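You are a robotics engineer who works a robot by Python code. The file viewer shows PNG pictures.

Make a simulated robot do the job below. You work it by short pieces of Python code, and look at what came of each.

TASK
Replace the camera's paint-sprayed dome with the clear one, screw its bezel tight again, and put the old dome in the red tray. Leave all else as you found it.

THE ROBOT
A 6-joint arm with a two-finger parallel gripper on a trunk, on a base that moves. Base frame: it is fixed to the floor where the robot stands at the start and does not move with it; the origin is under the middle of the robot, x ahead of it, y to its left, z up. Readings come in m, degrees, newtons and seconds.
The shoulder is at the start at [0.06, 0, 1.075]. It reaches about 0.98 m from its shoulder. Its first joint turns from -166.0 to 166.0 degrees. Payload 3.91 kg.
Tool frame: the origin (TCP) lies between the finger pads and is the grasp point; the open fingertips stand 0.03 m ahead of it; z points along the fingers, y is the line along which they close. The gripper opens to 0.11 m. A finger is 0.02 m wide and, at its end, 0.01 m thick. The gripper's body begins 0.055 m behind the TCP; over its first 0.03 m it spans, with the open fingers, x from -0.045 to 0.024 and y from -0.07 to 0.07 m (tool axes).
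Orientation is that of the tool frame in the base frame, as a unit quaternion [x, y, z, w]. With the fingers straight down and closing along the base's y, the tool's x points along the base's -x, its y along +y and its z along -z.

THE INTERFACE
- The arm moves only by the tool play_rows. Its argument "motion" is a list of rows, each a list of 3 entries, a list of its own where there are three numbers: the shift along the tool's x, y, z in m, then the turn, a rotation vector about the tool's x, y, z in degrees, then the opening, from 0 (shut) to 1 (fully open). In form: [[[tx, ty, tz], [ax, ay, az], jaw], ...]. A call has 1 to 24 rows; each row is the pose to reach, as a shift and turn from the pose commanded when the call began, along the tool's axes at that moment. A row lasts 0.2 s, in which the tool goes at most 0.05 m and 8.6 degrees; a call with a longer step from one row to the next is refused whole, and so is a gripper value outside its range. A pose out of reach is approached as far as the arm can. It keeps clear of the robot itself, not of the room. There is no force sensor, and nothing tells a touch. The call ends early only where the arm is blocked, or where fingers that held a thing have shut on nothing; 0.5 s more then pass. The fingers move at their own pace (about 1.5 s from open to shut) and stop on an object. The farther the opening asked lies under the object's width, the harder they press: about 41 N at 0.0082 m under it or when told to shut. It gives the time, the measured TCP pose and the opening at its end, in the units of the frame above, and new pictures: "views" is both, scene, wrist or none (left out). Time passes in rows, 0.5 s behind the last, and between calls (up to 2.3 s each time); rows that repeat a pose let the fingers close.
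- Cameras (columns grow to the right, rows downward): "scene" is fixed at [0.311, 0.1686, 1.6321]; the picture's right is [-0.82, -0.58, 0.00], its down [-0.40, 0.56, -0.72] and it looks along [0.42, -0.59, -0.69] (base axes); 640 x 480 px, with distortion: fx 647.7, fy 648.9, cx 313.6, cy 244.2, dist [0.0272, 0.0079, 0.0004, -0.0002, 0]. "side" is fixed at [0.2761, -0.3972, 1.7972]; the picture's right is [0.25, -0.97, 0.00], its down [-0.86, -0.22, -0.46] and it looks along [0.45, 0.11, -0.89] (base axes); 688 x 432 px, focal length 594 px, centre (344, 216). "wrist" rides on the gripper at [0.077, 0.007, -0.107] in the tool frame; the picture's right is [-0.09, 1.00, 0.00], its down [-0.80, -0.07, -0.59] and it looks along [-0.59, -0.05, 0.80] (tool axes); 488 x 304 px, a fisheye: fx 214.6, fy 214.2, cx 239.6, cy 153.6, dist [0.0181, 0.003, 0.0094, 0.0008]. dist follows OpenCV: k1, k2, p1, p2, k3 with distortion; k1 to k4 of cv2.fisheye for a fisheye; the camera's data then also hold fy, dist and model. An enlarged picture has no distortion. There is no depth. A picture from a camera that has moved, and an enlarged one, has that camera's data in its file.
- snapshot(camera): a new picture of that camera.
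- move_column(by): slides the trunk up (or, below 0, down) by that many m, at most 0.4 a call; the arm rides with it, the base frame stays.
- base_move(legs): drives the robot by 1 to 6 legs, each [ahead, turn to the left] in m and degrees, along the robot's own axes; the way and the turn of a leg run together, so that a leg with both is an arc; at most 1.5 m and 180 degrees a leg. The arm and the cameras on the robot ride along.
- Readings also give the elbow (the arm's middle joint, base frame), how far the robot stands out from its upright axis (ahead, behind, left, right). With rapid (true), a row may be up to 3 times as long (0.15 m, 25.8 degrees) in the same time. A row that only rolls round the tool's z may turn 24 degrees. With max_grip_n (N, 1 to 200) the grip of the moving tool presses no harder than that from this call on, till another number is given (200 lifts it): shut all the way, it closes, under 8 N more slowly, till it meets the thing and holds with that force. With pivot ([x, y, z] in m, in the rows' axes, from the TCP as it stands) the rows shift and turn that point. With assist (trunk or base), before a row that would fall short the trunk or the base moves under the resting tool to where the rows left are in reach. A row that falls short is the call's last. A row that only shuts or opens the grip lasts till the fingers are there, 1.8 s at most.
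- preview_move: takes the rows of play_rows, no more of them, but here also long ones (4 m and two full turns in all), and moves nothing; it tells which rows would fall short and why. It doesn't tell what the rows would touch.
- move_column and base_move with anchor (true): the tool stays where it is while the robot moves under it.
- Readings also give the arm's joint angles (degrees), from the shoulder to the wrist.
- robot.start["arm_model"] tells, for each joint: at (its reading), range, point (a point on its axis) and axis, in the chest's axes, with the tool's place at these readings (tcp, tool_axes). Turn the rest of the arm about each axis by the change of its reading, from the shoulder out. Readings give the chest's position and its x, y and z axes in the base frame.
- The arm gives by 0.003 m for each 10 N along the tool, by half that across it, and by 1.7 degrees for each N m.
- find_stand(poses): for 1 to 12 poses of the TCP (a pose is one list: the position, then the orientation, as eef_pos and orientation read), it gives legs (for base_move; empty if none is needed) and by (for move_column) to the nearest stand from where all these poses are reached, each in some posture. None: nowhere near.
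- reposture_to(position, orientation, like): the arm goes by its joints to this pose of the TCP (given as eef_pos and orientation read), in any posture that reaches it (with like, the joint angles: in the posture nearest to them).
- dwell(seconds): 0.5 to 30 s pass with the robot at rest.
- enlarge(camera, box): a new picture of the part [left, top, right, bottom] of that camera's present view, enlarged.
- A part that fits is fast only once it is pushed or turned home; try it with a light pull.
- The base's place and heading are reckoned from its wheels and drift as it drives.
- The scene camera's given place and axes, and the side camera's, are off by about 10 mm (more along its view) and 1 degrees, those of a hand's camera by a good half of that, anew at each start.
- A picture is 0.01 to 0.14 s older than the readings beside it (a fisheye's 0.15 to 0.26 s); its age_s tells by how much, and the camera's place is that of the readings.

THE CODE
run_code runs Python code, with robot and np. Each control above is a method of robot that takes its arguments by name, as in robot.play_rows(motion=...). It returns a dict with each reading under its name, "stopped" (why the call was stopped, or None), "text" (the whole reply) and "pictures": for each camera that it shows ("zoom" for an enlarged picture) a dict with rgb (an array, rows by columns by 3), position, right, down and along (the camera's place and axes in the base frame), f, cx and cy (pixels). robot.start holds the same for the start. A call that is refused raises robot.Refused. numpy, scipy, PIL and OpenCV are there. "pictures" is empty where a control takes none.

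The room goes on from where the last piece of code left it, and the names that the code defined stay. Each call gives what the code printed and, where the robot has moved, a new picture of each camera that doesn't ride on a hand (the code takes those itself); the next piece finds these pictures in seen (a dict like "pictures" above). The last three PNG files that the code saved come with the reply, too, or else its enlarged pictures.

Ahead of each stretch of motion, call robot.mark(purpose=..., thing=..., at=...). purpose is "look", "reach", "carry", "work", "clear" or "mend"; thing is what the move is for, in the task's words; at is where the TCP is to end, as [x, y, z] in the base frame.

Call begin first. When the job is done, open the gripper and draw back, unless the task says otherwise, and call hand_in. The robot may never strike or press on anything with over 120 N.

Request:
begin()

```text
The code runs in /workdir/runs/start0.
t: 0.0
eef_pos: [0.2384, -0.4006, 1.1091]
orientation: [0.0, 1.0, 0.0, 0.0]
width: 0.1099
joint angles: [66.0, 8.8, 0.0, 110.7, 0.0, 60.5, -66.0]
elbow: [0.1005, -0.0905, 1.4622]
trunk travel left (down, up): [-0.5, 0.11]
robot x, y, heading: [-0.0011, 0.001, 0.2]
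stands out: [0.291, 0.26, 0.263, 0.471]
chest position: [-0.0003, 0.0004, 1.0744]
chest axes: [[1.0, 0.0, 0.0], [0.0, 1.0, 0.0], [0.0, 0.0, 1.0]]
at 0 s; pictures: scene, side
```

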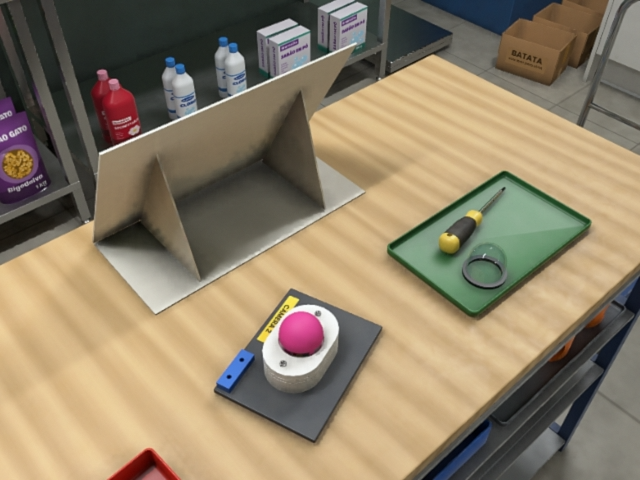

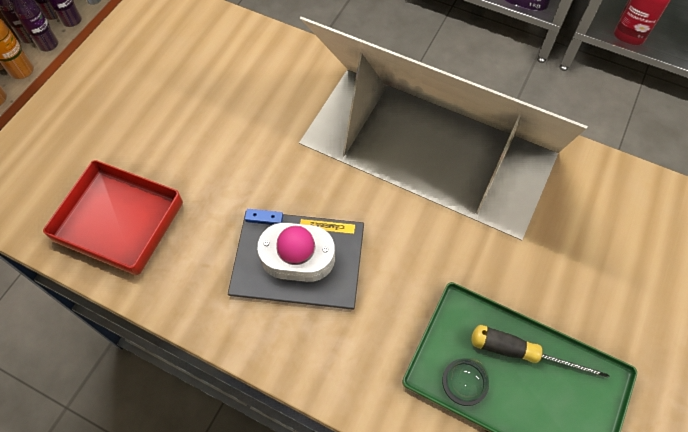

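```python
print(robot.start.keys())
print(robot.start['text'])
print(robot.start['arm_model'])
for k,v in robot.start['pictures'].items():
    print(k,{a:b for a,b in v.items() if a!='rgb'})
from PIL import Image
z1=robot.enlarge(camera='scene',box=[210,280,390,445])
z2=robot.enlarge(camera='side',box=[220,195,375,315])
print({a:b for a,b in z1['pictures']['zoom'].items() if a!='rgb'}, z1['pictures']['zoom']['rgb'].shape)
print({a:b for a,b in z2['pictures']['zoom'].items() if a!='rgb'}, z2['pictures']['zoom']['rgb'].shape)
```

```text
dict_keys(['stopped', 'text', 't', 'eef_pos', 'orientation', 'width', 'joint angles', 'elbow', 'trunk travel left (down, up)', 'robot x, y, heading', 'stands out', 'chest position', 'chest axes', 'pictures', 'arm_model'])
t: 0.0
eef_pos: [0.2384, -0.4006, 1.1091]
orientation: [0.0, 1.0, 0.0, 0.0]
width: 0.1099
joint angles: [66.0, 8.8, 0.0, 110.7, 0.0, 60.5, -66.0]
elbow: [0.1005, -0.0905, 1.4622]
trunk travel left (down, up): [-0.5, 0.11]
robot x, y, heading: [-0.0011, 0.001, 0.2]
stands out: [0.291, 0.26, 0.263, 0.471]
chest position: [-0.0003, 0.0004, 1.0744]
chest axes: [[1.0, 0.0, 0.0], [0.0, 1.0, 0.0], [0.0, 0.0, 1.0]]
{'at': [65.99, 8.79, 0.0, 110.71, 0.0, 60.5, -65.98], 'range': [[-164.0, 164.0], [-84.0, 118.0], [0.0, 0.0], [2.0, 147.0], [-164.0, 164.0], [-115.0, 115.0], [-172.0, 172.0]], 'point': [[0.06, 0.0, -0.1598], [0.06, 0.0, 0.0002], [0.0675, -0.0167, 0.1187], [0.1001, -0.0899, 0.3897], [0.1496, -0.2011, 0.3643], [0.2387, -0.4011, 0.2404], [0.2387, -0.4011, 0.1704]], 'axis': [[0.0, 0.0, -1.0], [0.9134, 0.407, 0.0], [0.0, 0.0, 0.0], [0.9134, 0.407, 0.0], [0.3542, -0.795, -0.4924], [0.9134, 0.407, -0.0001], [-0.0001, 0.0, -1.0]], 'slides': [False, False, False, False, False, False, False], 'tcp': [0.2387, -0.4011, 0.0354], 'tool_axes':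 [[-1.0, 0.0, 0.0001], [0.0, 1.0, 0.0], [-0.0001, 0.0, -1.0]]}
scene {'position': array([0.311 , 0.1686, 1.6321]), 'right': array([-0.8176, -0.5757,  0.    ]), 'down': array([-0.3969,  0.5637, -0.7244]), 'along': array([ 0.417 , -0.5923, -0.6894]), 'f': 647.7, 'cx': 313.6, 'cy': 244.2, 'fy': 648.9, 'dist': array([ 0.0272,  0.0079,  0.0004, -0.0002,  0.    ]), 'model': 'radial', 'age_s': 0.051}
wrist {'position': array([ 0.1613, -0.3941,  1.2163]), 'right': array([ 0.0875,  0.9961, -0.0011]), 'down': array([ 0.8012, -0.0698,  0.5942]), 'along': array([ 0.5919, -0.0528, -0.8043]), 'f': 214.6, 'cx': 239.6, 'cy': 153.6, 'fy': 214.2, 'dist': array([0.0181, 0.003 , 0.0094, 0.0008]), 'model': 'fisheye', 'age_s': 0.223}
side {'position': array([ 0.2761, -0.3972,  1.7972]), 'right': array([ 0.2477, -0.9688,  0.    ]), 'down': array([-0.8594, -0.2197, -0.4618]), 'along': array([ 0.4474,  0.1144, -0.887 ]), 'f': 593.5, 'cx': 344.0, 'cy': 216.0, 'age_s': 0.05}
{'position': array([0.311 , 0.1686, 1.6321]), 'right': array([-0.8176, -0.5757,  0.    ]), 'down': array([-0.3969,  0.5637, -0.7244]), 'along': array([ 0.417 , -0.5923, -0.6894]), 'f': 1894.6, 'cx': 359.6, 'cy': -104.6, 'age_s': 0.051} (480, 640, 3)
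{'position': array([ 0.2761, -0.3972,  1.7972]), 'right': array([ 0.2477, -0.9688,  0.    ]), 'down': array([-0.8594, -0.2197, -0.4618]), 'along': array([ 0.4474,  0.1144, -0.887 ]), 'f': 2136.4, 'cx': 511.4, 'cy': 75.6, 'age_s': 0.05} (432, 688, 3)
at 0 s; pictures: 002_zoom.png, 003_zoom.png
```

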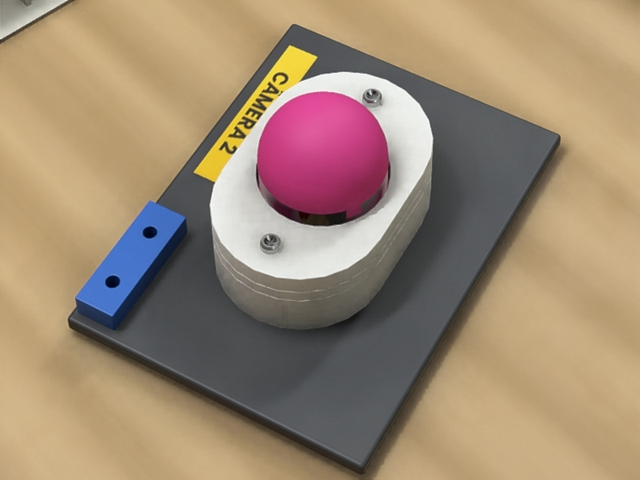

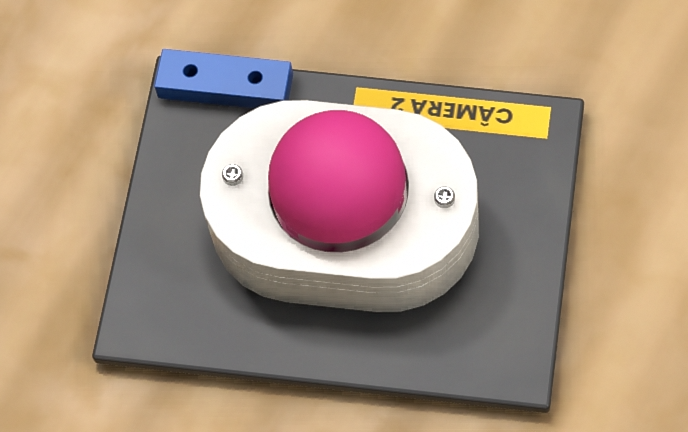

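```python
import cv2
def sv(p,name): Image.fromarray(p['rgb']).save(name)
def Z(cam,box):
    return robot.enlarge(camera=cam,box=box)['pictures']['zoom']
zS=z1['pictures']['zoom']; zD=z2['pictures']['zoom']
tS=Z('scene',[420,175,560,300]); tD=Z('side',[430,305,620,420])
sv(tS,'a.png'); sv(tD,'b.png'); 
w0=robot.start['pictures']['wrist']
Image.fromarray(w0['rgb']).resize((976,608),Image.LANCZOS).save('c.png')
```

```text
at 0 s; pictures: a.png, b.png, c.png
```

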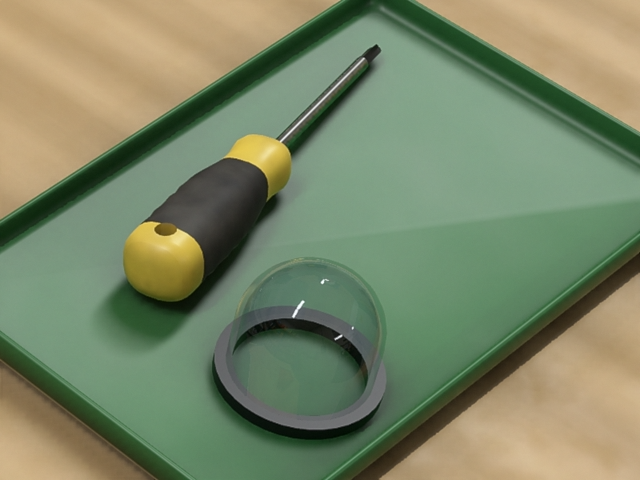

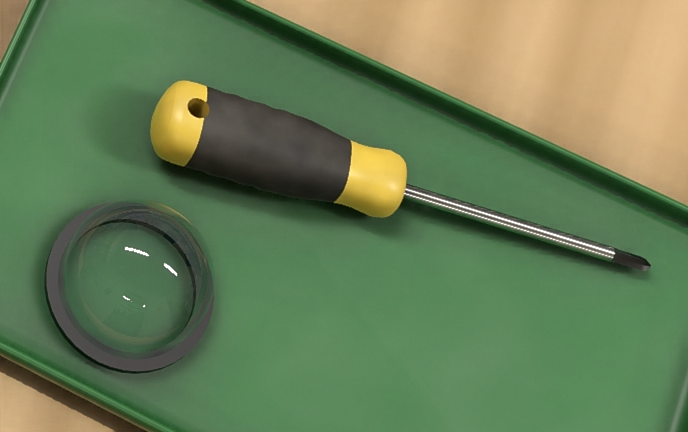

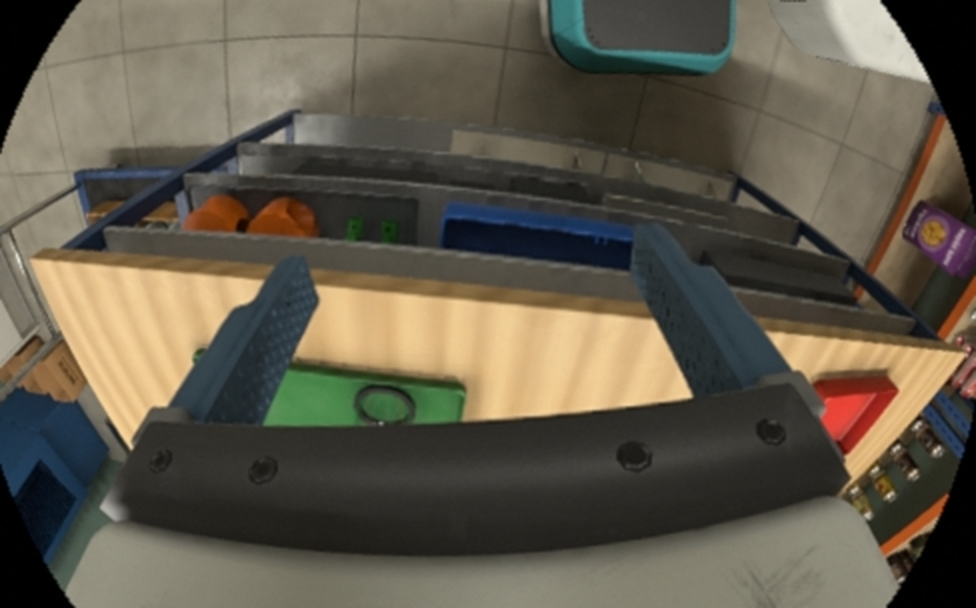

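```python
hS=Z('scene',[248,300,356,396]); hD=Z('side',[245,214,350,286])
sv(hS,'a.png'); sv(hD,'b.png')
sD=Z('side',[256,233,280,253]); sD2=Z('side',[314,240,338,260])
sS=Z('scene',[272,354,296,374]); sS2=Z('scene',[306,304,330,324])
im=np.vstack([np.hstack([sD['rgb'][:432,:640],sD2['rgb'][:432,:640]]),np.hstack([sS['rgb'],sS2['rgb']])])
Image.fromarray(im).save('c.png')
for p in (hS,hD,sD,sD2,sS,sS2): print(p['f'],p['cx'],p['cy'])
```

```text
3251.4 378.0 -279.5
3560.7 623.0 12.0
9495.3 1560.0 -216.0
9495.3 632.0 -328.0
10144.6 782.6 -1630.2
10144.6 250.8 -850.7
at 0 s; pictures: a.png, b.png, c.png
```

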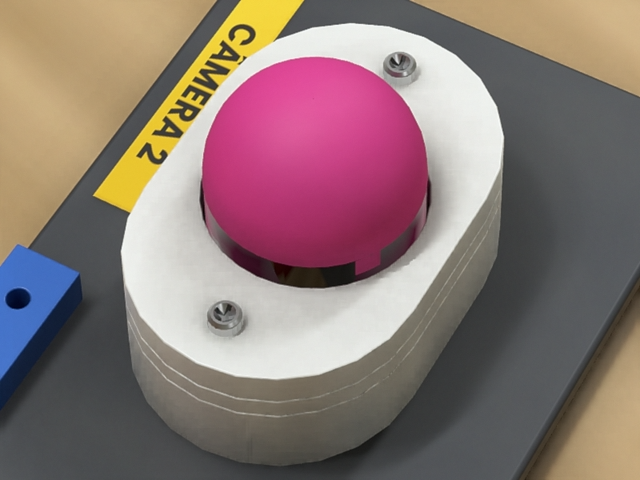

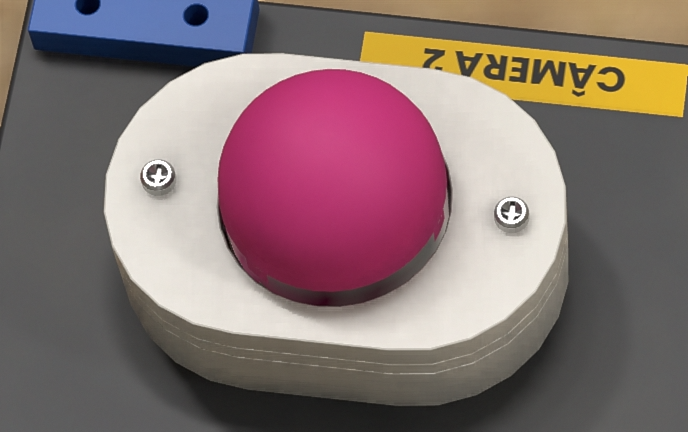

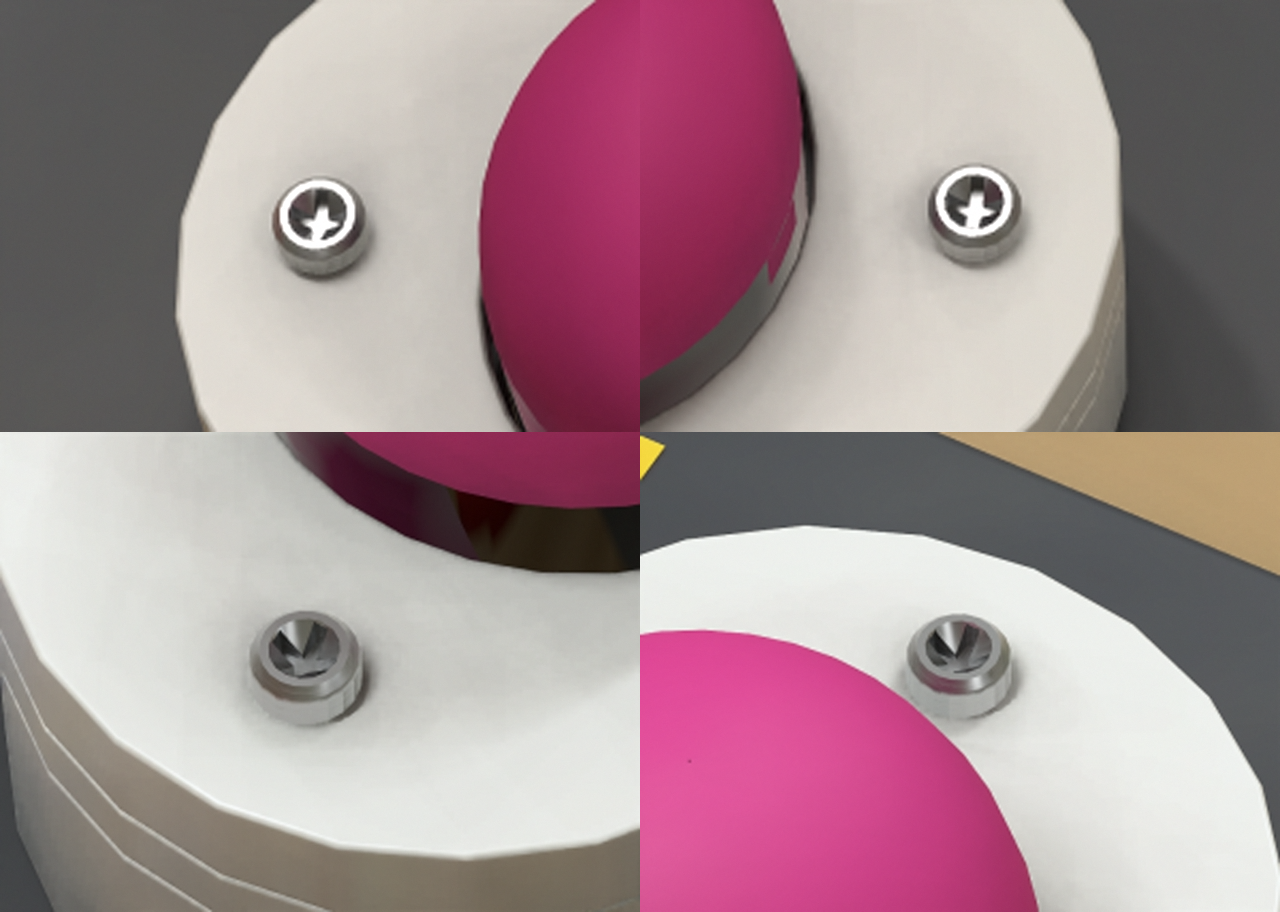

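```python
from scipy.spatial.transform import Rotation as Rot
from scipy.optimize import least_squares
np.set_printoptions(precision=4,suppress=True,linewidth=150)
def camR(p): return np.array([p['right'],p['down'],p['along']]).T
def ray(p,uv):
    u,v=uv
    if 'model' in p:
        K=np.array([[p['f'],0,p['cx']],[0,p['fy'],p['cy']],[0,0,1.]])
        pt=np.array([[[u,v]]],float)
        if p['model']=='fisheye': n=cv2.fisheye.undistortPoints(pt,K,np.array(p['dist'],float))[0,0]
        else: n=cv2.undistortPoints(pt,K,np.array(p['dist'],float))[0,0]
    else: n=np.array([(u-p['cx'])/p['f'],(v-p['cy'])/p['f']])
    d=camR(p)@np.array([n[0],n[1],1.]); return np.array(p['position']),d/np.linalg.norm(d)
def proj(p,X):
    X=np.atleast_2d(np.array(X,float)); c=(X-p['position'])@camR(p)
    if 'model' in p:
        K=np.array([[p['f'],0,p['cx']],[0,p['fy'],p['cy']],[0,0,1.]])
        if p['model']=='fisheye': r=cv2.fisheye.projectPoints(c[None].copy(),np.zeros(3),np.zeros(3),K,np.array(p['dist'],float))[0].reshape(-1,2)
        else: r=cv2.projectPoints(c.copy(),np.zeros(3),np.zeros(3),K,np.array(p['dist'],float))[0].reshape(-1,2)
    else: r=c[:,:2]/c[:,2:]*p['f']+[p['cx'],p['cy']]
    return r if len(r)>1 else r[0]
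def tri(*obs):
    A=np.zeros((3,3));b=np.zeros(3);rs=[ray(p,uv) for p,uv in obs]
    for o,d in rs:
        M=np.eye(3)-np.outer(d,d);A+=M;b+=M@o
    X=np.linalg.solve(A,b)
    return X,[float(np.linalg.norm(np.cross(X-o,d))) for o,d in rs]
def onz(p,uv,z):
    o,d=ray(p,uv); return o+d*(z-o[2])/d[2]
S0=robot.start['pictures']['scene'];D0=robot.start['pictures']['side']
pairs={
'screwA':((sS,(305,652-432)),(sD,(318,215))),
'screwB':((sS2,(958-640,649-432)),(sD2,(974-640,201))),
'hole1':((zS,(112,281.5)),(zD,(190,71))),
'hole2':((zS,(150,232)),(zD,(255,77))),
'pl_nl':((zS,(362,467)),(zD,(93,357))),
'pl_nr':((zS,(561,134)),(zD,(550,407))),
'pl_fr':((zS,(293,24)),(zD,(584,99))),
'lab1':((zS,(289,45)),(zD,(550,106))),
'lab2':((zS,(317,57)),(zD,(548,138))),
'lab3':((zS,(194,172)),(zD,(356,87))),
'blk1':((zS,(76,301)),(zD,(162,49))),
'blk2':((zS,(112,318)),(zD,(155,86))),
'blk3':((zS,(151,201)),(zD,(291,62))),
'tip':((tS,(379,47)),(tD,(650,266))),
'shaftend':((tS,(366,59)),(tD,(614,256))),
'hhole':((tS,(166,229)),(tD,(198,107))),
'stand1':((S0,(156,313)),(D0,(300,143))),
'stand2':((S0,(366,192)),(D0,(522,238))),
'stand3':((S0,(356,44)),(D0,(587,127))),
'stand4':((S0,(99,153)),(D0,(300,17))),
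'gtray1':((S0,(388,247)),(D0,(451,284))),
'gtray2':((S0,(504,171)),(D0,(636,369))),
'gtray3':((S0,(474,315)),(D0,(403,382))),
'red':((S0,(149,449)),(D0,(182,194))),
}
for k,v in pairs.items():
    X,e=tri(*v);print(k,X,np.round(e,4))
```

```text
screwA [ 0.6098 -0.192   0.9913] [0. 0.]
screwB [ 0.6209 -0.2803  0.992 ] [0.0007 0.0007]
hole1 [ 0.6638 -0.1521  0.9644] [0.0005 0.0005]
hole2 [ 0.6674 -0.1809  0.9647] [0. 0.]
pl_nl [ 0.5333 -0.1503  0.9473] [0.001 0.001]
pl_nr [ 0.5572 -0.3416  0.9486] [0.0009 0.0009]
pl_fr [ 0.6973 -0.3225  0.953 ] [0.0011 0.0011]
lab1 [ 0.6894 -0.3089  0.955 ] [0.0009 0.0009]
lab2 [ 0.6748 -0.3117  0.9533] [0.0009 0.0009]
lab3 [ 0.6782 -0.2232  0.9545] [0.0003 0.0003]
blk1 [ 0.6709 -0.1366  0.9636] [0.0002 0.0002]
blk2 [ 0.6533 -0.1392  0.9628] [0.0001 0.0001]
blk3 [ 0.6782 -0.1941  0.9646] [0.0003 0.0003]
tip [ 0.5433 -0.7121  0.9542] [0.0042 0.0042]
shaftend [ 0.5433 -0.6974  0.9569] [0.0039 0.0039]
hhole [ 0.557  -0.5303  0.9753] [0.0027 0.0027]
stand1 [ 0.8202 -0.1802  0.9522] [0.0001 0.0001]
stand2 [ 0.7279 -0.569   0.9535] [0.0046 0.0046]
stand3 [ 0.7662 -0.579   1.2001] [0.0037 0.0037]
stand4 [ 0.8592 -0.1858  1.1999] [0.0015 0.0015]
gtray1 [ 0.6273 -0.4738  0.9544] [0.0016 0.0016]
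gtray2 [ 0.5611 -0.7455  0.9595] [0.0043 0.0043]
gtray3 [ 0.4673 -0.4335  0.9457] [0.0028 0.0028]
red [ 0.6712 -0.0271  0.9665] [0.0018 0.0018]
at 0 s; pictures: none, as the robot has not moved
```

```python
h1=Z('side',[462,315,556,373]); sv(h1,'a.png')
t1=Z('side',[585,362,617,384]); t2=Z('scene',[490,180,514,200])
Image.fromarray(np.hstack([t1['rgb'],t2['rgb'][:432]])).save('b.png')
d1=Z('side',[432,350,500,414]); d2=Z('scene',[450,235,520,295])
Image.fromarray(np.hstack([np.vstack([d1['rgb'],np.zeros((48,688,3),np.uint8)]),d2['rgb']])).save('c.png')
for p in (h1,t1,t2,d1,d2): print(p['f'],p['cx'],p['cy'])
```

```text
4343.6 -863.7 -720.9
9495.3 -3768.0 -2296.0
10144.6 -2624.1 1086.0
4005.8 -479.5 -904.5
5204.1 -1054.4 73.4
at 0 s; pictures: a.png, b.png, c.png
```

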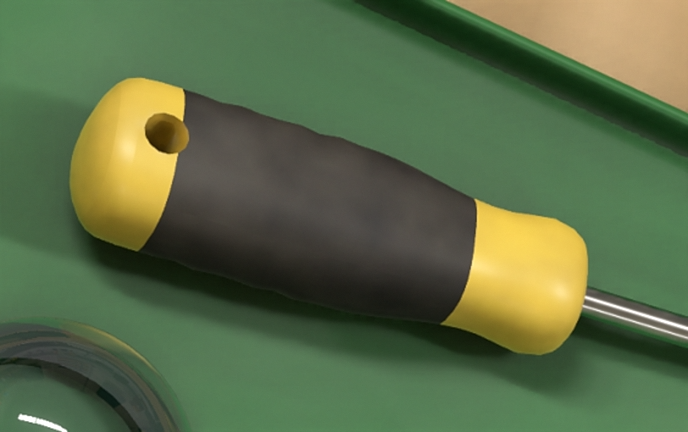

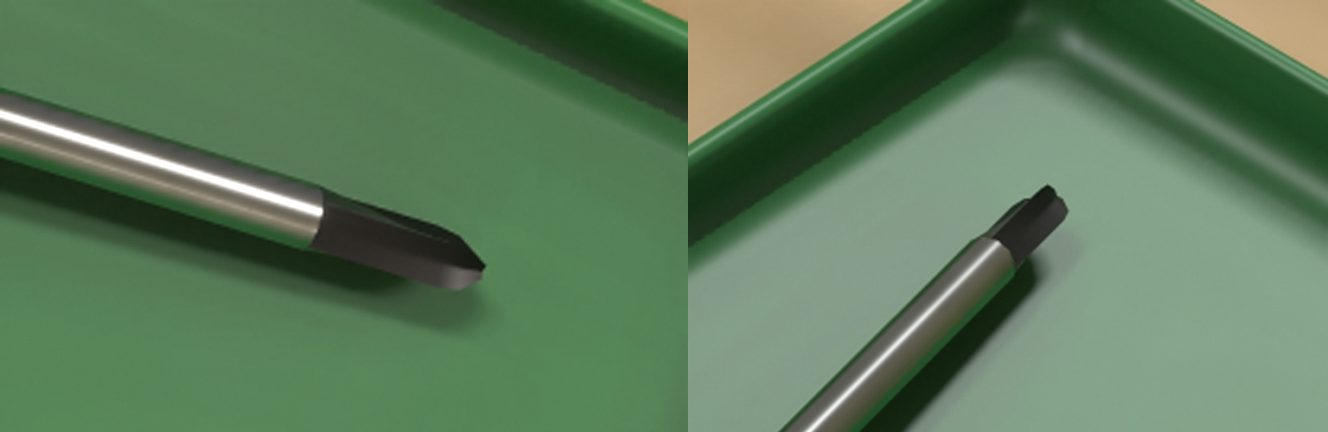

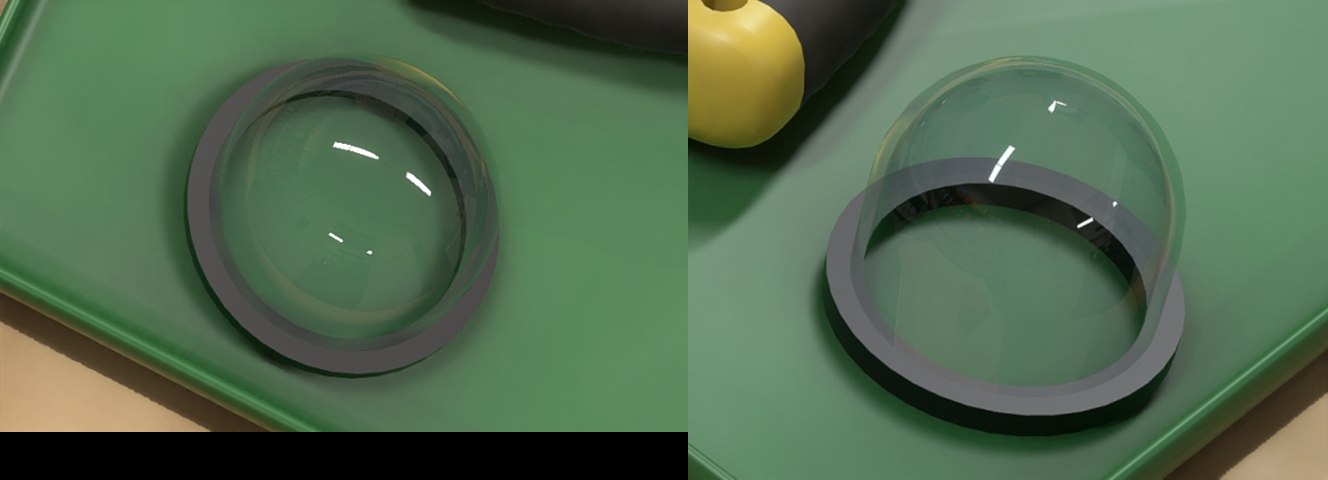

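```python
CAL={'scene':np.zeros(6),'side':np.zeros(6),'wrist':np.zeros(6)}
def cname(p):
    if np.linalg.norm(np.array(p['position'])-S0['position'])<0.02: return 'scene'
    if np.linalg.norm(np.array(p['position'])-D0['position'])<0.02: return 'side'
    return 'wrist'
def cor(p,cal=None):
    c=(cal or CAL)[cname(p)]
    R=camR(p); U,_,Vt=np.linalg.svd(R); R=U@Vt
    q=dict(p); q['position']=np.array(p['position'])+R@c[:3]
    R2=R@Rot.from_rotvec(c[3:]).as_matrix()
    q['right'],q['down'],q['along']=R2.T
    return q
def ctri(*obs): return tri(*[(cor(p),uv) for p,uv in obs])
pairs['tip']=((t2,(1060-688,193)),(t1,(484,271)))
pairs['shaftend']=((t2,(1000-688,254)),(t1,(314,218)))
level=[['screwA','screwB'],['hole1','hole2','blk1','blk2','blk3'],['pl_nl','pl_nr','pl_fr','lab1','lab2','lab3'],['stand1','stand2'],['stand3','stand4'],['gtray1','gtray2','gtray3']]
known={}
def bundle(verbose=True):
    names=list(pairs)
    X0=np.array([ctri(*pairs[k])[0] if len(pairs[k])>1 else known[k][0] for k in names])
    def res(x):
        cal={'scene':x[:6],'side':x[6:12],'wrist':x[12:18]}; X=dict(zip(names,x[18:].reshape(-1,3))); r=[]
        for k,s in (('scene',1),('side',1),('wrist',0.6)):
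            r+=list(cal[k]/(s*np.array([.006,.006,.012,.01,.01,.01])))
        for k in names:
            for p,uv in pairs[k]:
                sig=1.2 if p['f']<1000 else (1.5 if p['f']<4000 else 2.5)
                r+=list((proj(cor(p,cal),X[k])-uv)/sig)
            if k in known: r+=list((X[k]-known[k][0])/known[k][1])
        for g in level:
            z=np.array([X[k][2] for k in g]); r+=list((z-z.mean())/0.0002)
        return np.array(r)
    s=least_squares(res,np.r_[CAL['scene'],CAL['side'],CAL['wrist'],X0.ravel()],loss='soft_l1',x_scale=0.01)
    x=s.x; CAL.update({'scene':x[:6],'side':x[6:12],'wrist':x[12:18]})
    P=dict(zip(names,x[18:].reshape(-1,3)))
    if verbose:
        print(CAL,s.cost)
        for k in names: print(k,P[k],np.round(ctri(*pairs[k])[1],4) if len(pairs[k])>1 else '')
    return P
P=bundle()
def fitcircle(obs,x0):
    def res(x):
        r=[]
        for p,pts in obs:
            for uv in pts: r.append(np.linalg.norm(onz(cor(p),uv,x[2])[:2]-x[:2])-x[3])
        return np.array(r)
    s=least_squares(res,x0); return s.x,np.abs(s.fun).max()
ringobs=[(d1,[(188,200),(205,124),(260,73),(499,240),(470,320),(350,373),(240,325)]),(d2,[(827-688,262),(870-688,181),(980-688,157),(1184-688,305),(1140-688,388),(1030-688,415),(880-688,360)])]
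print(fitcircle(ringobs,[0.49,-0.51,0.95,0.033]))
for uv in [(70,165),(185,89),(140,250),(340,137),(300,300),(477,199),(442,324),(585,298)]: print(uv,onz(cor(h1),uv,P['hhole'][2]-0.016))
```

```text
{'scene': array([-0.0004, -0.0008, -0.0036, -0.015 , -0.0055, -0.0089]), 'side': array([ 0.0002,  0.0008,  0.0037, -0.0067,  0.0023,  0.0113]), 'wrist': array([ 0., -0., -0., -0.,  0., -0.])} 7.4880461748048015
screwA [ 0.6141 -0.1903  0.9687] [0. 0.]
screwB [ 0.6254 -0.2805  0.9687] [0. 0.]
hole1 [ 0.6706 -0.1495  0.9379] [0.0003 0.0003]
hole2 [ 0.6743 -0.1791  0.9379] [0. 0.]
pl_nl [ 0.5348 -0.1472  0.9264] [0.0003 0.0003]
pl_nr [ 0.559  -0.3423  0.9264] [0.0001 0.0001]
pl_fr [ 0.7042 -0.3238  0.9263] [0. 0.]
lab1 [ 0.697  -0.3103  0.9264] [0.0001 0.0001]
lab2 [ 0.6813 -0.3128  0.9264] [0.0001 0.0001]
lab3 [ 0.6856 -0.2224  0.9264] [0. 0.]
blk1 [ 0.6776 -0.1335  0.9379] [0.0005 0.0005]
blk2 [ 0.6592 -0.1362  0.9379] [0.0003 0.0003]
blk3 [ 0.6852 -0.1925  0.9379] [0.0002 0.0002]
tip [ 0.5456 -0.7225  0.9272] [0.0001 0.0001]
shaftend [ 0.5462 -0.7068  0.9289] [0. 0.]
hhole [ 0.5593 -0.5352  0.9516] [0.0001 0.0001]
stand1 [ 0.8339 -0.1784  0.9203] [0.0004 0.0004]
stand2 [ 0.7379 -0.5787  0.9203] [0.0018 0.0018]
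stand3 [ 0.7781 -0.5887  1.1765] [0.0006 0.0006]
stand4 [ 0.8754 -0.1857  1.1765] [0. 0.]
gtray1 [ 0.6319 -0.4784  0.928 ] [0.0006 0.0006]
gtray2 [ 0.5651 -0.759   0.928 ] [0.0002 0.0002]
gtray3 [ 0.4662 -0.4344  0.928 ] [0.0012 0.0012]
red [ 0.6795 -0.0211  0.9393] [0.0008 0.0008]
(array([ 0.4903, -0.5226,  0.9259,  0.0332]), np.float64(0.0005306603723269285))
(70, 165) [ 0.5533 -0.52    0.9356]
(185, 89) [ 0.5744 -0.5404  0.9356]
(140, 250) [ 0.5395 -0.536   0.9356]
(340, 137) [ 0.5718 -0.572   0.9356]
(300, 300) [ 0.537  -0.5681  0.9356]
(477, 199) [ 0.5656 -0.6001  0.9356]
(442, 324) [ 0.5389 -0.5959  0.9356]
(585, 298) [ 0.5507 -0.6228  0.9356]
at 0 s; pictures: none, as the robot has not moved
```

```python
cmd={'p':np.array([0.2384,-0.4006,1.1091]),'R':Rot.from_quat([0,1,0,0]),'j':1.0}
LOG=[]
def rows_of(poses,pivot=None):
    R0=cmd['R'];p0=cmd['p'];rows=[]
    pv=np.zeros(3) if pivot is None else np.array(pivot)
    for p,R,j in poses:
        t=R0.inv().apply(np.array(p)+R.apply(pv)-p0-R0.apply(pv)); a=np.degrees((R0.inv()*R).as_rotvec())
        rows.append([[float(x) for x in t],[float(x) for x in a],float(j)])
    return rows
def meas(r): return np.array(r['eef_pos']),Rot.from_quat(r['orientation'])
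def report(r):
    p,R=meas(r)
    print('t',r['t'],'p',p,'err mm',np.round((p-cmd['p'])*1000,1),'rot(tool)',np.round(np.degrees((cmd['R'].inv()*R).as_rotvec()),2),'w',r['width'],'q',r['joint angles'],'STOP '+str(r['stopped']) if r['stopped'] else '')
def play(poses,quiet=False,**kw):
    global last
    views=kw.pop('views',None)
    n=len(poses); k=int(np.ceil(n/24)); sz=int(np.ceil(n/k))
    for i in range(0,n,sz):
        ch=poses[i:i+sz]; a=dict(kw)
        if views and i+sz>=n: a['views']=views
        r=robot.play_rows(motion=rows_of(ch,kw.get('pivot')),**a); last=r
        cmd['p'],cmd['R'],cmd['j']=np.array(ch[-1][0]),ch[-1][1],ch[-1][2]
        LOG.append((dict(cmd),{k:v for k,v in r.items() if k!='pictures'}))
        if not quiet or r['stopped']: report(r)
        if r['stopped']: print(r['text']); raise RuntimeError('stopped')
    return r
def seg(a,b,dp=0.04,da=8.0,n=None,ease=True,pt=None):
    (p0,R0,j0),(p1,R1,j1)=a,b
    pt=np.zeros(3) if pt is None else np.array(pt)
    p0=np.array(p0,float);p1=np.array(p1,float)
    rv=(R0.inv()*R1).as_rotvec()
    if n is None: n=max(1,int(np.ceil(max(np.linalg.norm(p1-p0)/dp,np.degrees(np.linalg.norm(rv))/da))))
    out=[];q0=p0+R0.apply(pt);q1=p1+R1.apply(pt)
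    for i in range(1,n+1):
        s=i/n; R=R0*Rot.from_rotvec(rv*s)
        out.append((q0+(q1-q0)*s-R.apply(pt),R,j0+(j1-j0)*s))
    return out
def cur(): return (cmd['p'].copy(),cmd['R'],cmd['j'])
def preview(poses):
    idx=np.unique(np.linspace(0,len(poses)-1,min(24,len(poses))).round().astype(int))
    r=robot.preview_move(motion=rows_of([poses[i] for i in idx])); print(r['text']); return r
def frame(z,x):
    z=np.array(z,float);z/=np.linalg.norm(z);x=np.array(x,float);x=x-z*(x@z);x/=np.linalg.norm(x)
    return Rot.from_matrix(np.array([x,np.cross(z,x),z]).T)
ax=np.array([0.5456-0.5557,-0.7225+0.538,0]);ax/=np.linalg.norm(ax)
al=np.radians(45)
Rg=frame(ax*np.cos(al)+np.array([0,0,-1])*np.sin(al),[0,0,1])
G=np.array([0.5548,-0.556,0.945])
pre=G-Rg.apply([0,0,0.018])+np.array([0,0.045,0.085])
path=seg(cur(),(pre,Rg,0.45))
print(len(path),pre)
preview(path+[(G-Rg.apply([0,0,0.018]),Rg,0.45)])
AM=robot.start['arm_model']
def fk(q,chest=np.array([0,0,1.0744])):
    T=np.eye(4)
    for i in range(7):
        a=np.array(AM['axis'][i],float)
        if np.linalg.norm(a)==0: continue
        Rr=Rot.from_rotvec(a/np.linalg.norm(a)*np.radians(q[i]-AM['at'][i])).as_matrix(); pt=np.array(AM['point'][i])
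        M=np.eye(4);M[:3,:3]=Rr;M[:3,3]=pt-Rr@pt;T=T@M
    return T[:3,:3]@AM['tcp']+T[:3,3]+chest,Rot.from_matrix(T[:3,:3]@np.array(AM['tool_axes']).T)
def ik(p,R,q0,chest=np.array([0,0,1.0744])):
    def res(q):
        a,B=fk(q,chest);return np.r_[(a-p)*100,np.degrees((B.inv()*R).as_rotvec()),q[2]]
    s=least_squares(res,np.array(q0,float));return s.x,s.cost
q=robot.start['joint angles']
for p,R,j in path:
    q,c=ik(p,R,q);print(np.round(q),round(c,3))
```

```text
12 [ 0.5555 -0.4983  1.0427]
every row is in reach
[ 62.  11.   0. 109.  -5.  59. -66.] 0.0
[ 58.  13.   0. 107.  -9.  57. -66.] 0.0
[ 54.  16.  -0. 105. -14.  56. -67.] 0.0
[ 51.  18.   0. 103. -19.  55. -68.] 0.0
[ 48.  21.   0. 101. -24.  54. -69.] 0.0
[ 45.  24.  -0.  98. -29.  53. -70.] 0.0
[ 43.  26.   0.  96. -34.  52. -72.] 0.0
[ 41.  29.  -0.  94. -38.  51. -74.] 0.0
[ 39.  32.  -0.  91. -43.  50. -76.] 0.0
[ 37.  34.  -0.  89. -48.  49. -78.] 0.0
[ 36.  37.   0.  86. -53.  47. -81.] 0.0
[ 35.  40.   0.  83. -57.  46. -84.] 0.0
at 0 s; pictures: scene, side
```

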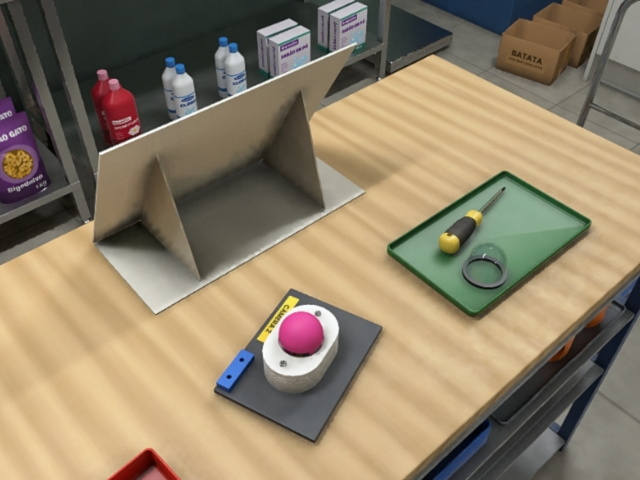

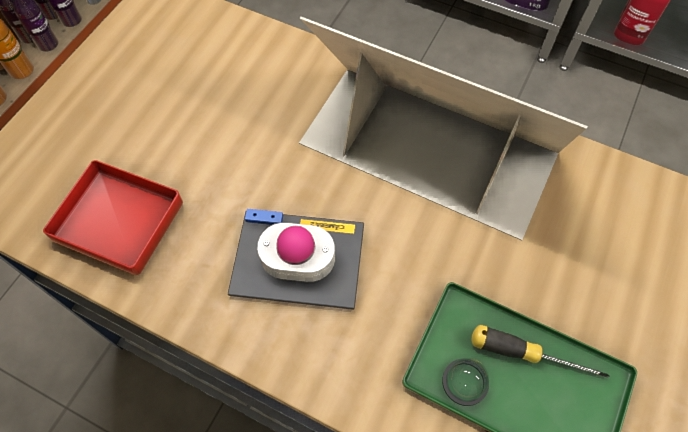

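```python
robot.mark(purpose='reach',thing='screwdriver',at=[float(x) for x in pre])
r=play(path,views='wrist')
print(r['text'])
w1=r['pictures']['wrist']; M1=meas(r); W1=r['width']
Image.fromarray(w1['rgb']).resize((976,608),Image.LANCZOS).save('c.png')
```

```text
t 2.9 p [ 0.5548 -0.498   1.0443] err mm [-0.7  0.3  1.6] rot(tool) [-0.07 -0.25 -0.1 ] w 0.0495 q [35.1, 39.5, 0.0, 83.4, -56.6, 45.8, -84.8] 
t: 2.9
eef_pos: [0.5548, -0.498, 1.0443]
orientation: [-0.636, 0.671, -0.261, -0.277]
width: 0.0495
joint angles: [35.1, 39.5, 0.0, 83.4, -56.6, 45.8, -84.8]
elbow: [0.29, -0.1625, 1.3598]
joints allow a turn about the tool's z of: [250.0, -80.0]
trunk travel left (down, up): [-0.5, 0.11]
robot x, y, heading: [-0.0011, 0.001, 0.2]
stands out: [0.616, 0.26, 0.263, 0.527]
chest position: [-0.0003, 0.0003, 1.0744]
chest axes: [[1.0, 0.0, 0.0], [0.0, 1.0, 0.0001], [0.0, -0.0001, 1.0]]
at 3 s; pictures: scene, side, c.png
```

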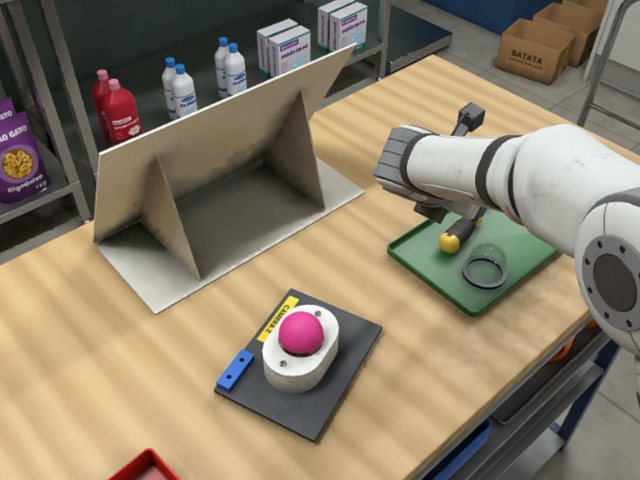

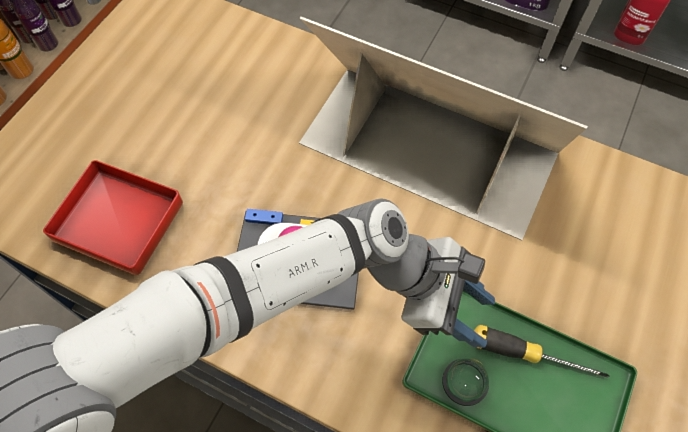

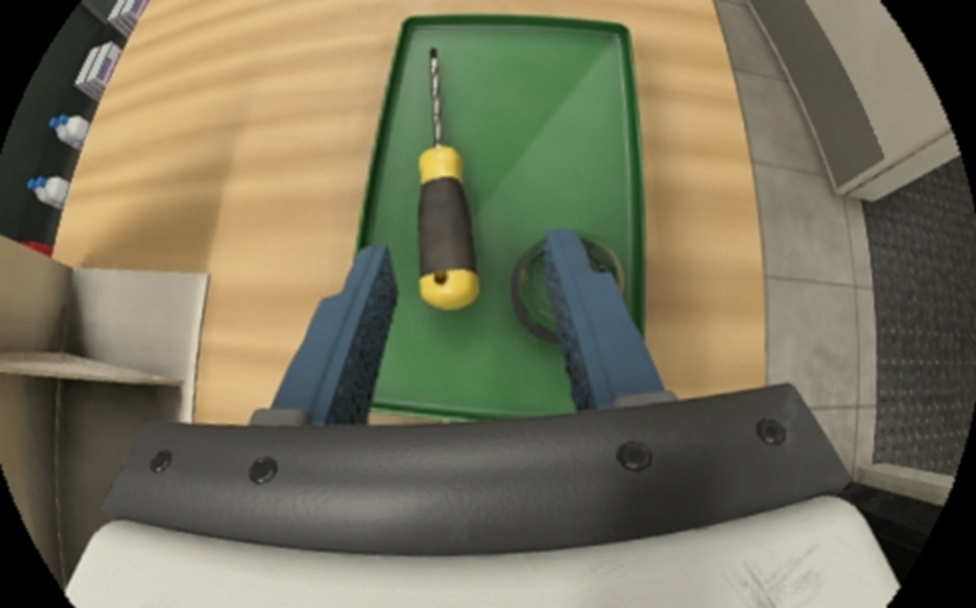

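```python
wa=Z('wrist',[160,95,330,200]); wb=Z('wrist',[170,0,340,106]); fa=Z('side',[440,265,520,355])
def draw(p,pts,col=(255,0,0),im=None):
    im=p['rgb'].copy() if im is None else im
    for X in pts:
        u,v=proj(cor(p),X); cv2.circle(im,(int(round(u*16)),int(round(v*16))),32,col,-1,cv2.LINE_AA,4)
    return im
def tips(M,w): return [M[0]+M[1].apply([sx*0.01,sy*(w/2+t),0.03]) for sx in(-1,1) for sy in(-1,1) for t in (0,0.01)]
Image.fromarray(draw(wa,tips(M1,W1))).save('a.png'); sv(wb,'b.png'); Image.fromarray(draw(fa,tips(M1,W1))).save('c.png')
for p in (w1,wa,wb): print({a:b for a,b in p.items() if a!='rgb'},p['rgb'].shape)
```

```text
{'position': array([ 0.5497, -0.4766,  1.1746]), 'right': array([-0.9914,  0.1167, -0.0587]), 'down': array([ 0.124 ,  0.9823, -0.1403]), 'along': array([ 0.0412, -0.1463, -0.9883]), 'f': 214.6, 'cx': 239.6, 'cy': 153.6, 'fy': 214.2, 'dist': array([0.0181, 0.003 , 0.0094, 0.0008]), 'model': 'fisheye', 'age_s': 0.242} (304, 488, 3)
{'position': array([ 0.5497, -0.4766,  1.1746]), 'right': array([-0.9914,  0.1167, -0.0587]), 'down': array([ 0.124 ,  0.9823, -0.1403]), 'along': array([ 0.0412, -0.1463, -0.9883]), 'f': 570.1, 'cx': 226.7, 'cy': 262.1, 'age_s': 0.242} (488, 488, 3)
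{'position': array([ 0.5497, -0.4766,  1.1746]), 'right': array([-0.9914,  0.1167, -0.0587]), 'down': array([ 0.124 ,  0.9823, -0.1403]), 'along': array([ 0.0412, -0.1463, -0.9883]), 'f': 480.4, 'cx': 194.1, 'cy': 523.1, 'age_s': 0.242} (488, 488, 3)
at 3 s; pictures: a.png, b.png, c.png
```

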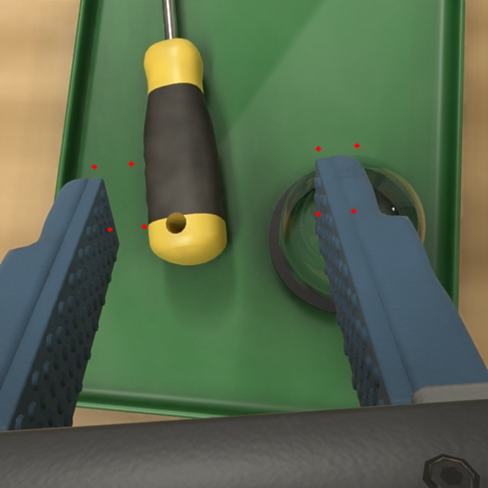

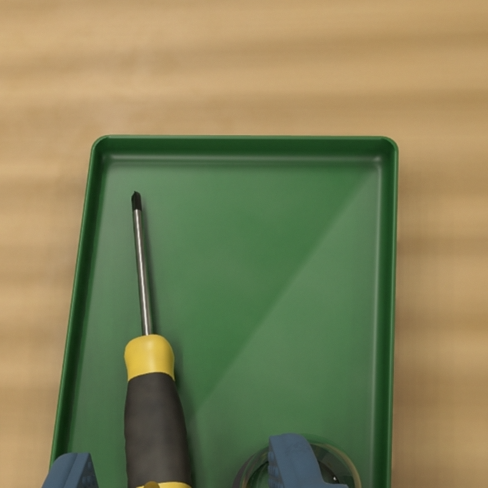

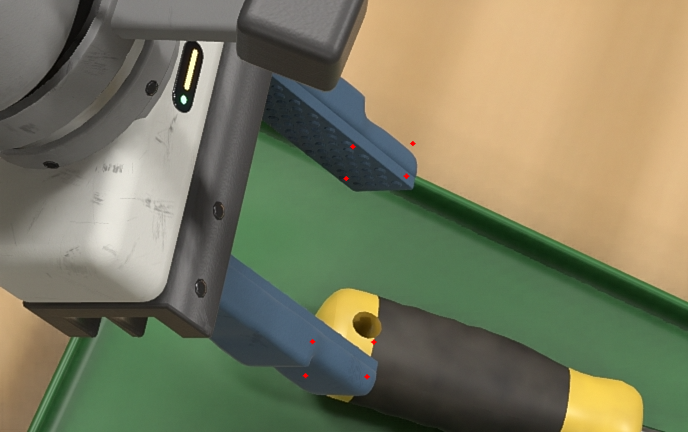

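```python
def grid(ps,name,cols=2):
    ims=[p['rgb'] if isinstance(p,dict) else p for p in ps]
    H=max(i.shape[0] for i in ims);W=max(i.shape[1] for i in ims)
    W=int(np.ceil(W/100)*100);H=int(np.ceil(H/100)*100)
    rws=int(np.ceil(len(ims)/cols));o=np.zeros((H*rws,W*cols,3),np.uint8)
    for k,i in enumerate(ims): o[(k//cols)*H:(k//cols)*H+i.shape[0],(k%cols)*W:(k%cols)*W+i.shape[1]]=i
    Image.fromarray(o).save(name); print(name,'cell',W,H)
wl=Z('wrist',[170,110,220,160]); wr=Z('wrist',[255,103,305,153]); ws=Z('wrist',[80,115,125,160]); wt=Z('wrist',[190,2,240,45])
grid([wl,wr,ws,wt],'a.png')
fb=Z('side',[470,285,505,312]); fc=Z('side',[462,327,497,354]); g1=Z('side',[618,356,650,384]); g2=Z('side',[505,222,540,250])
grid([fb,fc,g1,g2],'b.png')
s1=Z('scene',[405,90,505,230]); g3=Z('scene',[458,300,490,324]); g4=Z('scene',[350,180,382,204]); g5=Z('side',[388,368,420,396])
grid([s1,g3,g4,g5],'c.png')
```

```text
a.png cell 500 500
b.png cell 700 500
c.png cell 700 500
at 3 s; pictures: a.png, b.png, c.png
```

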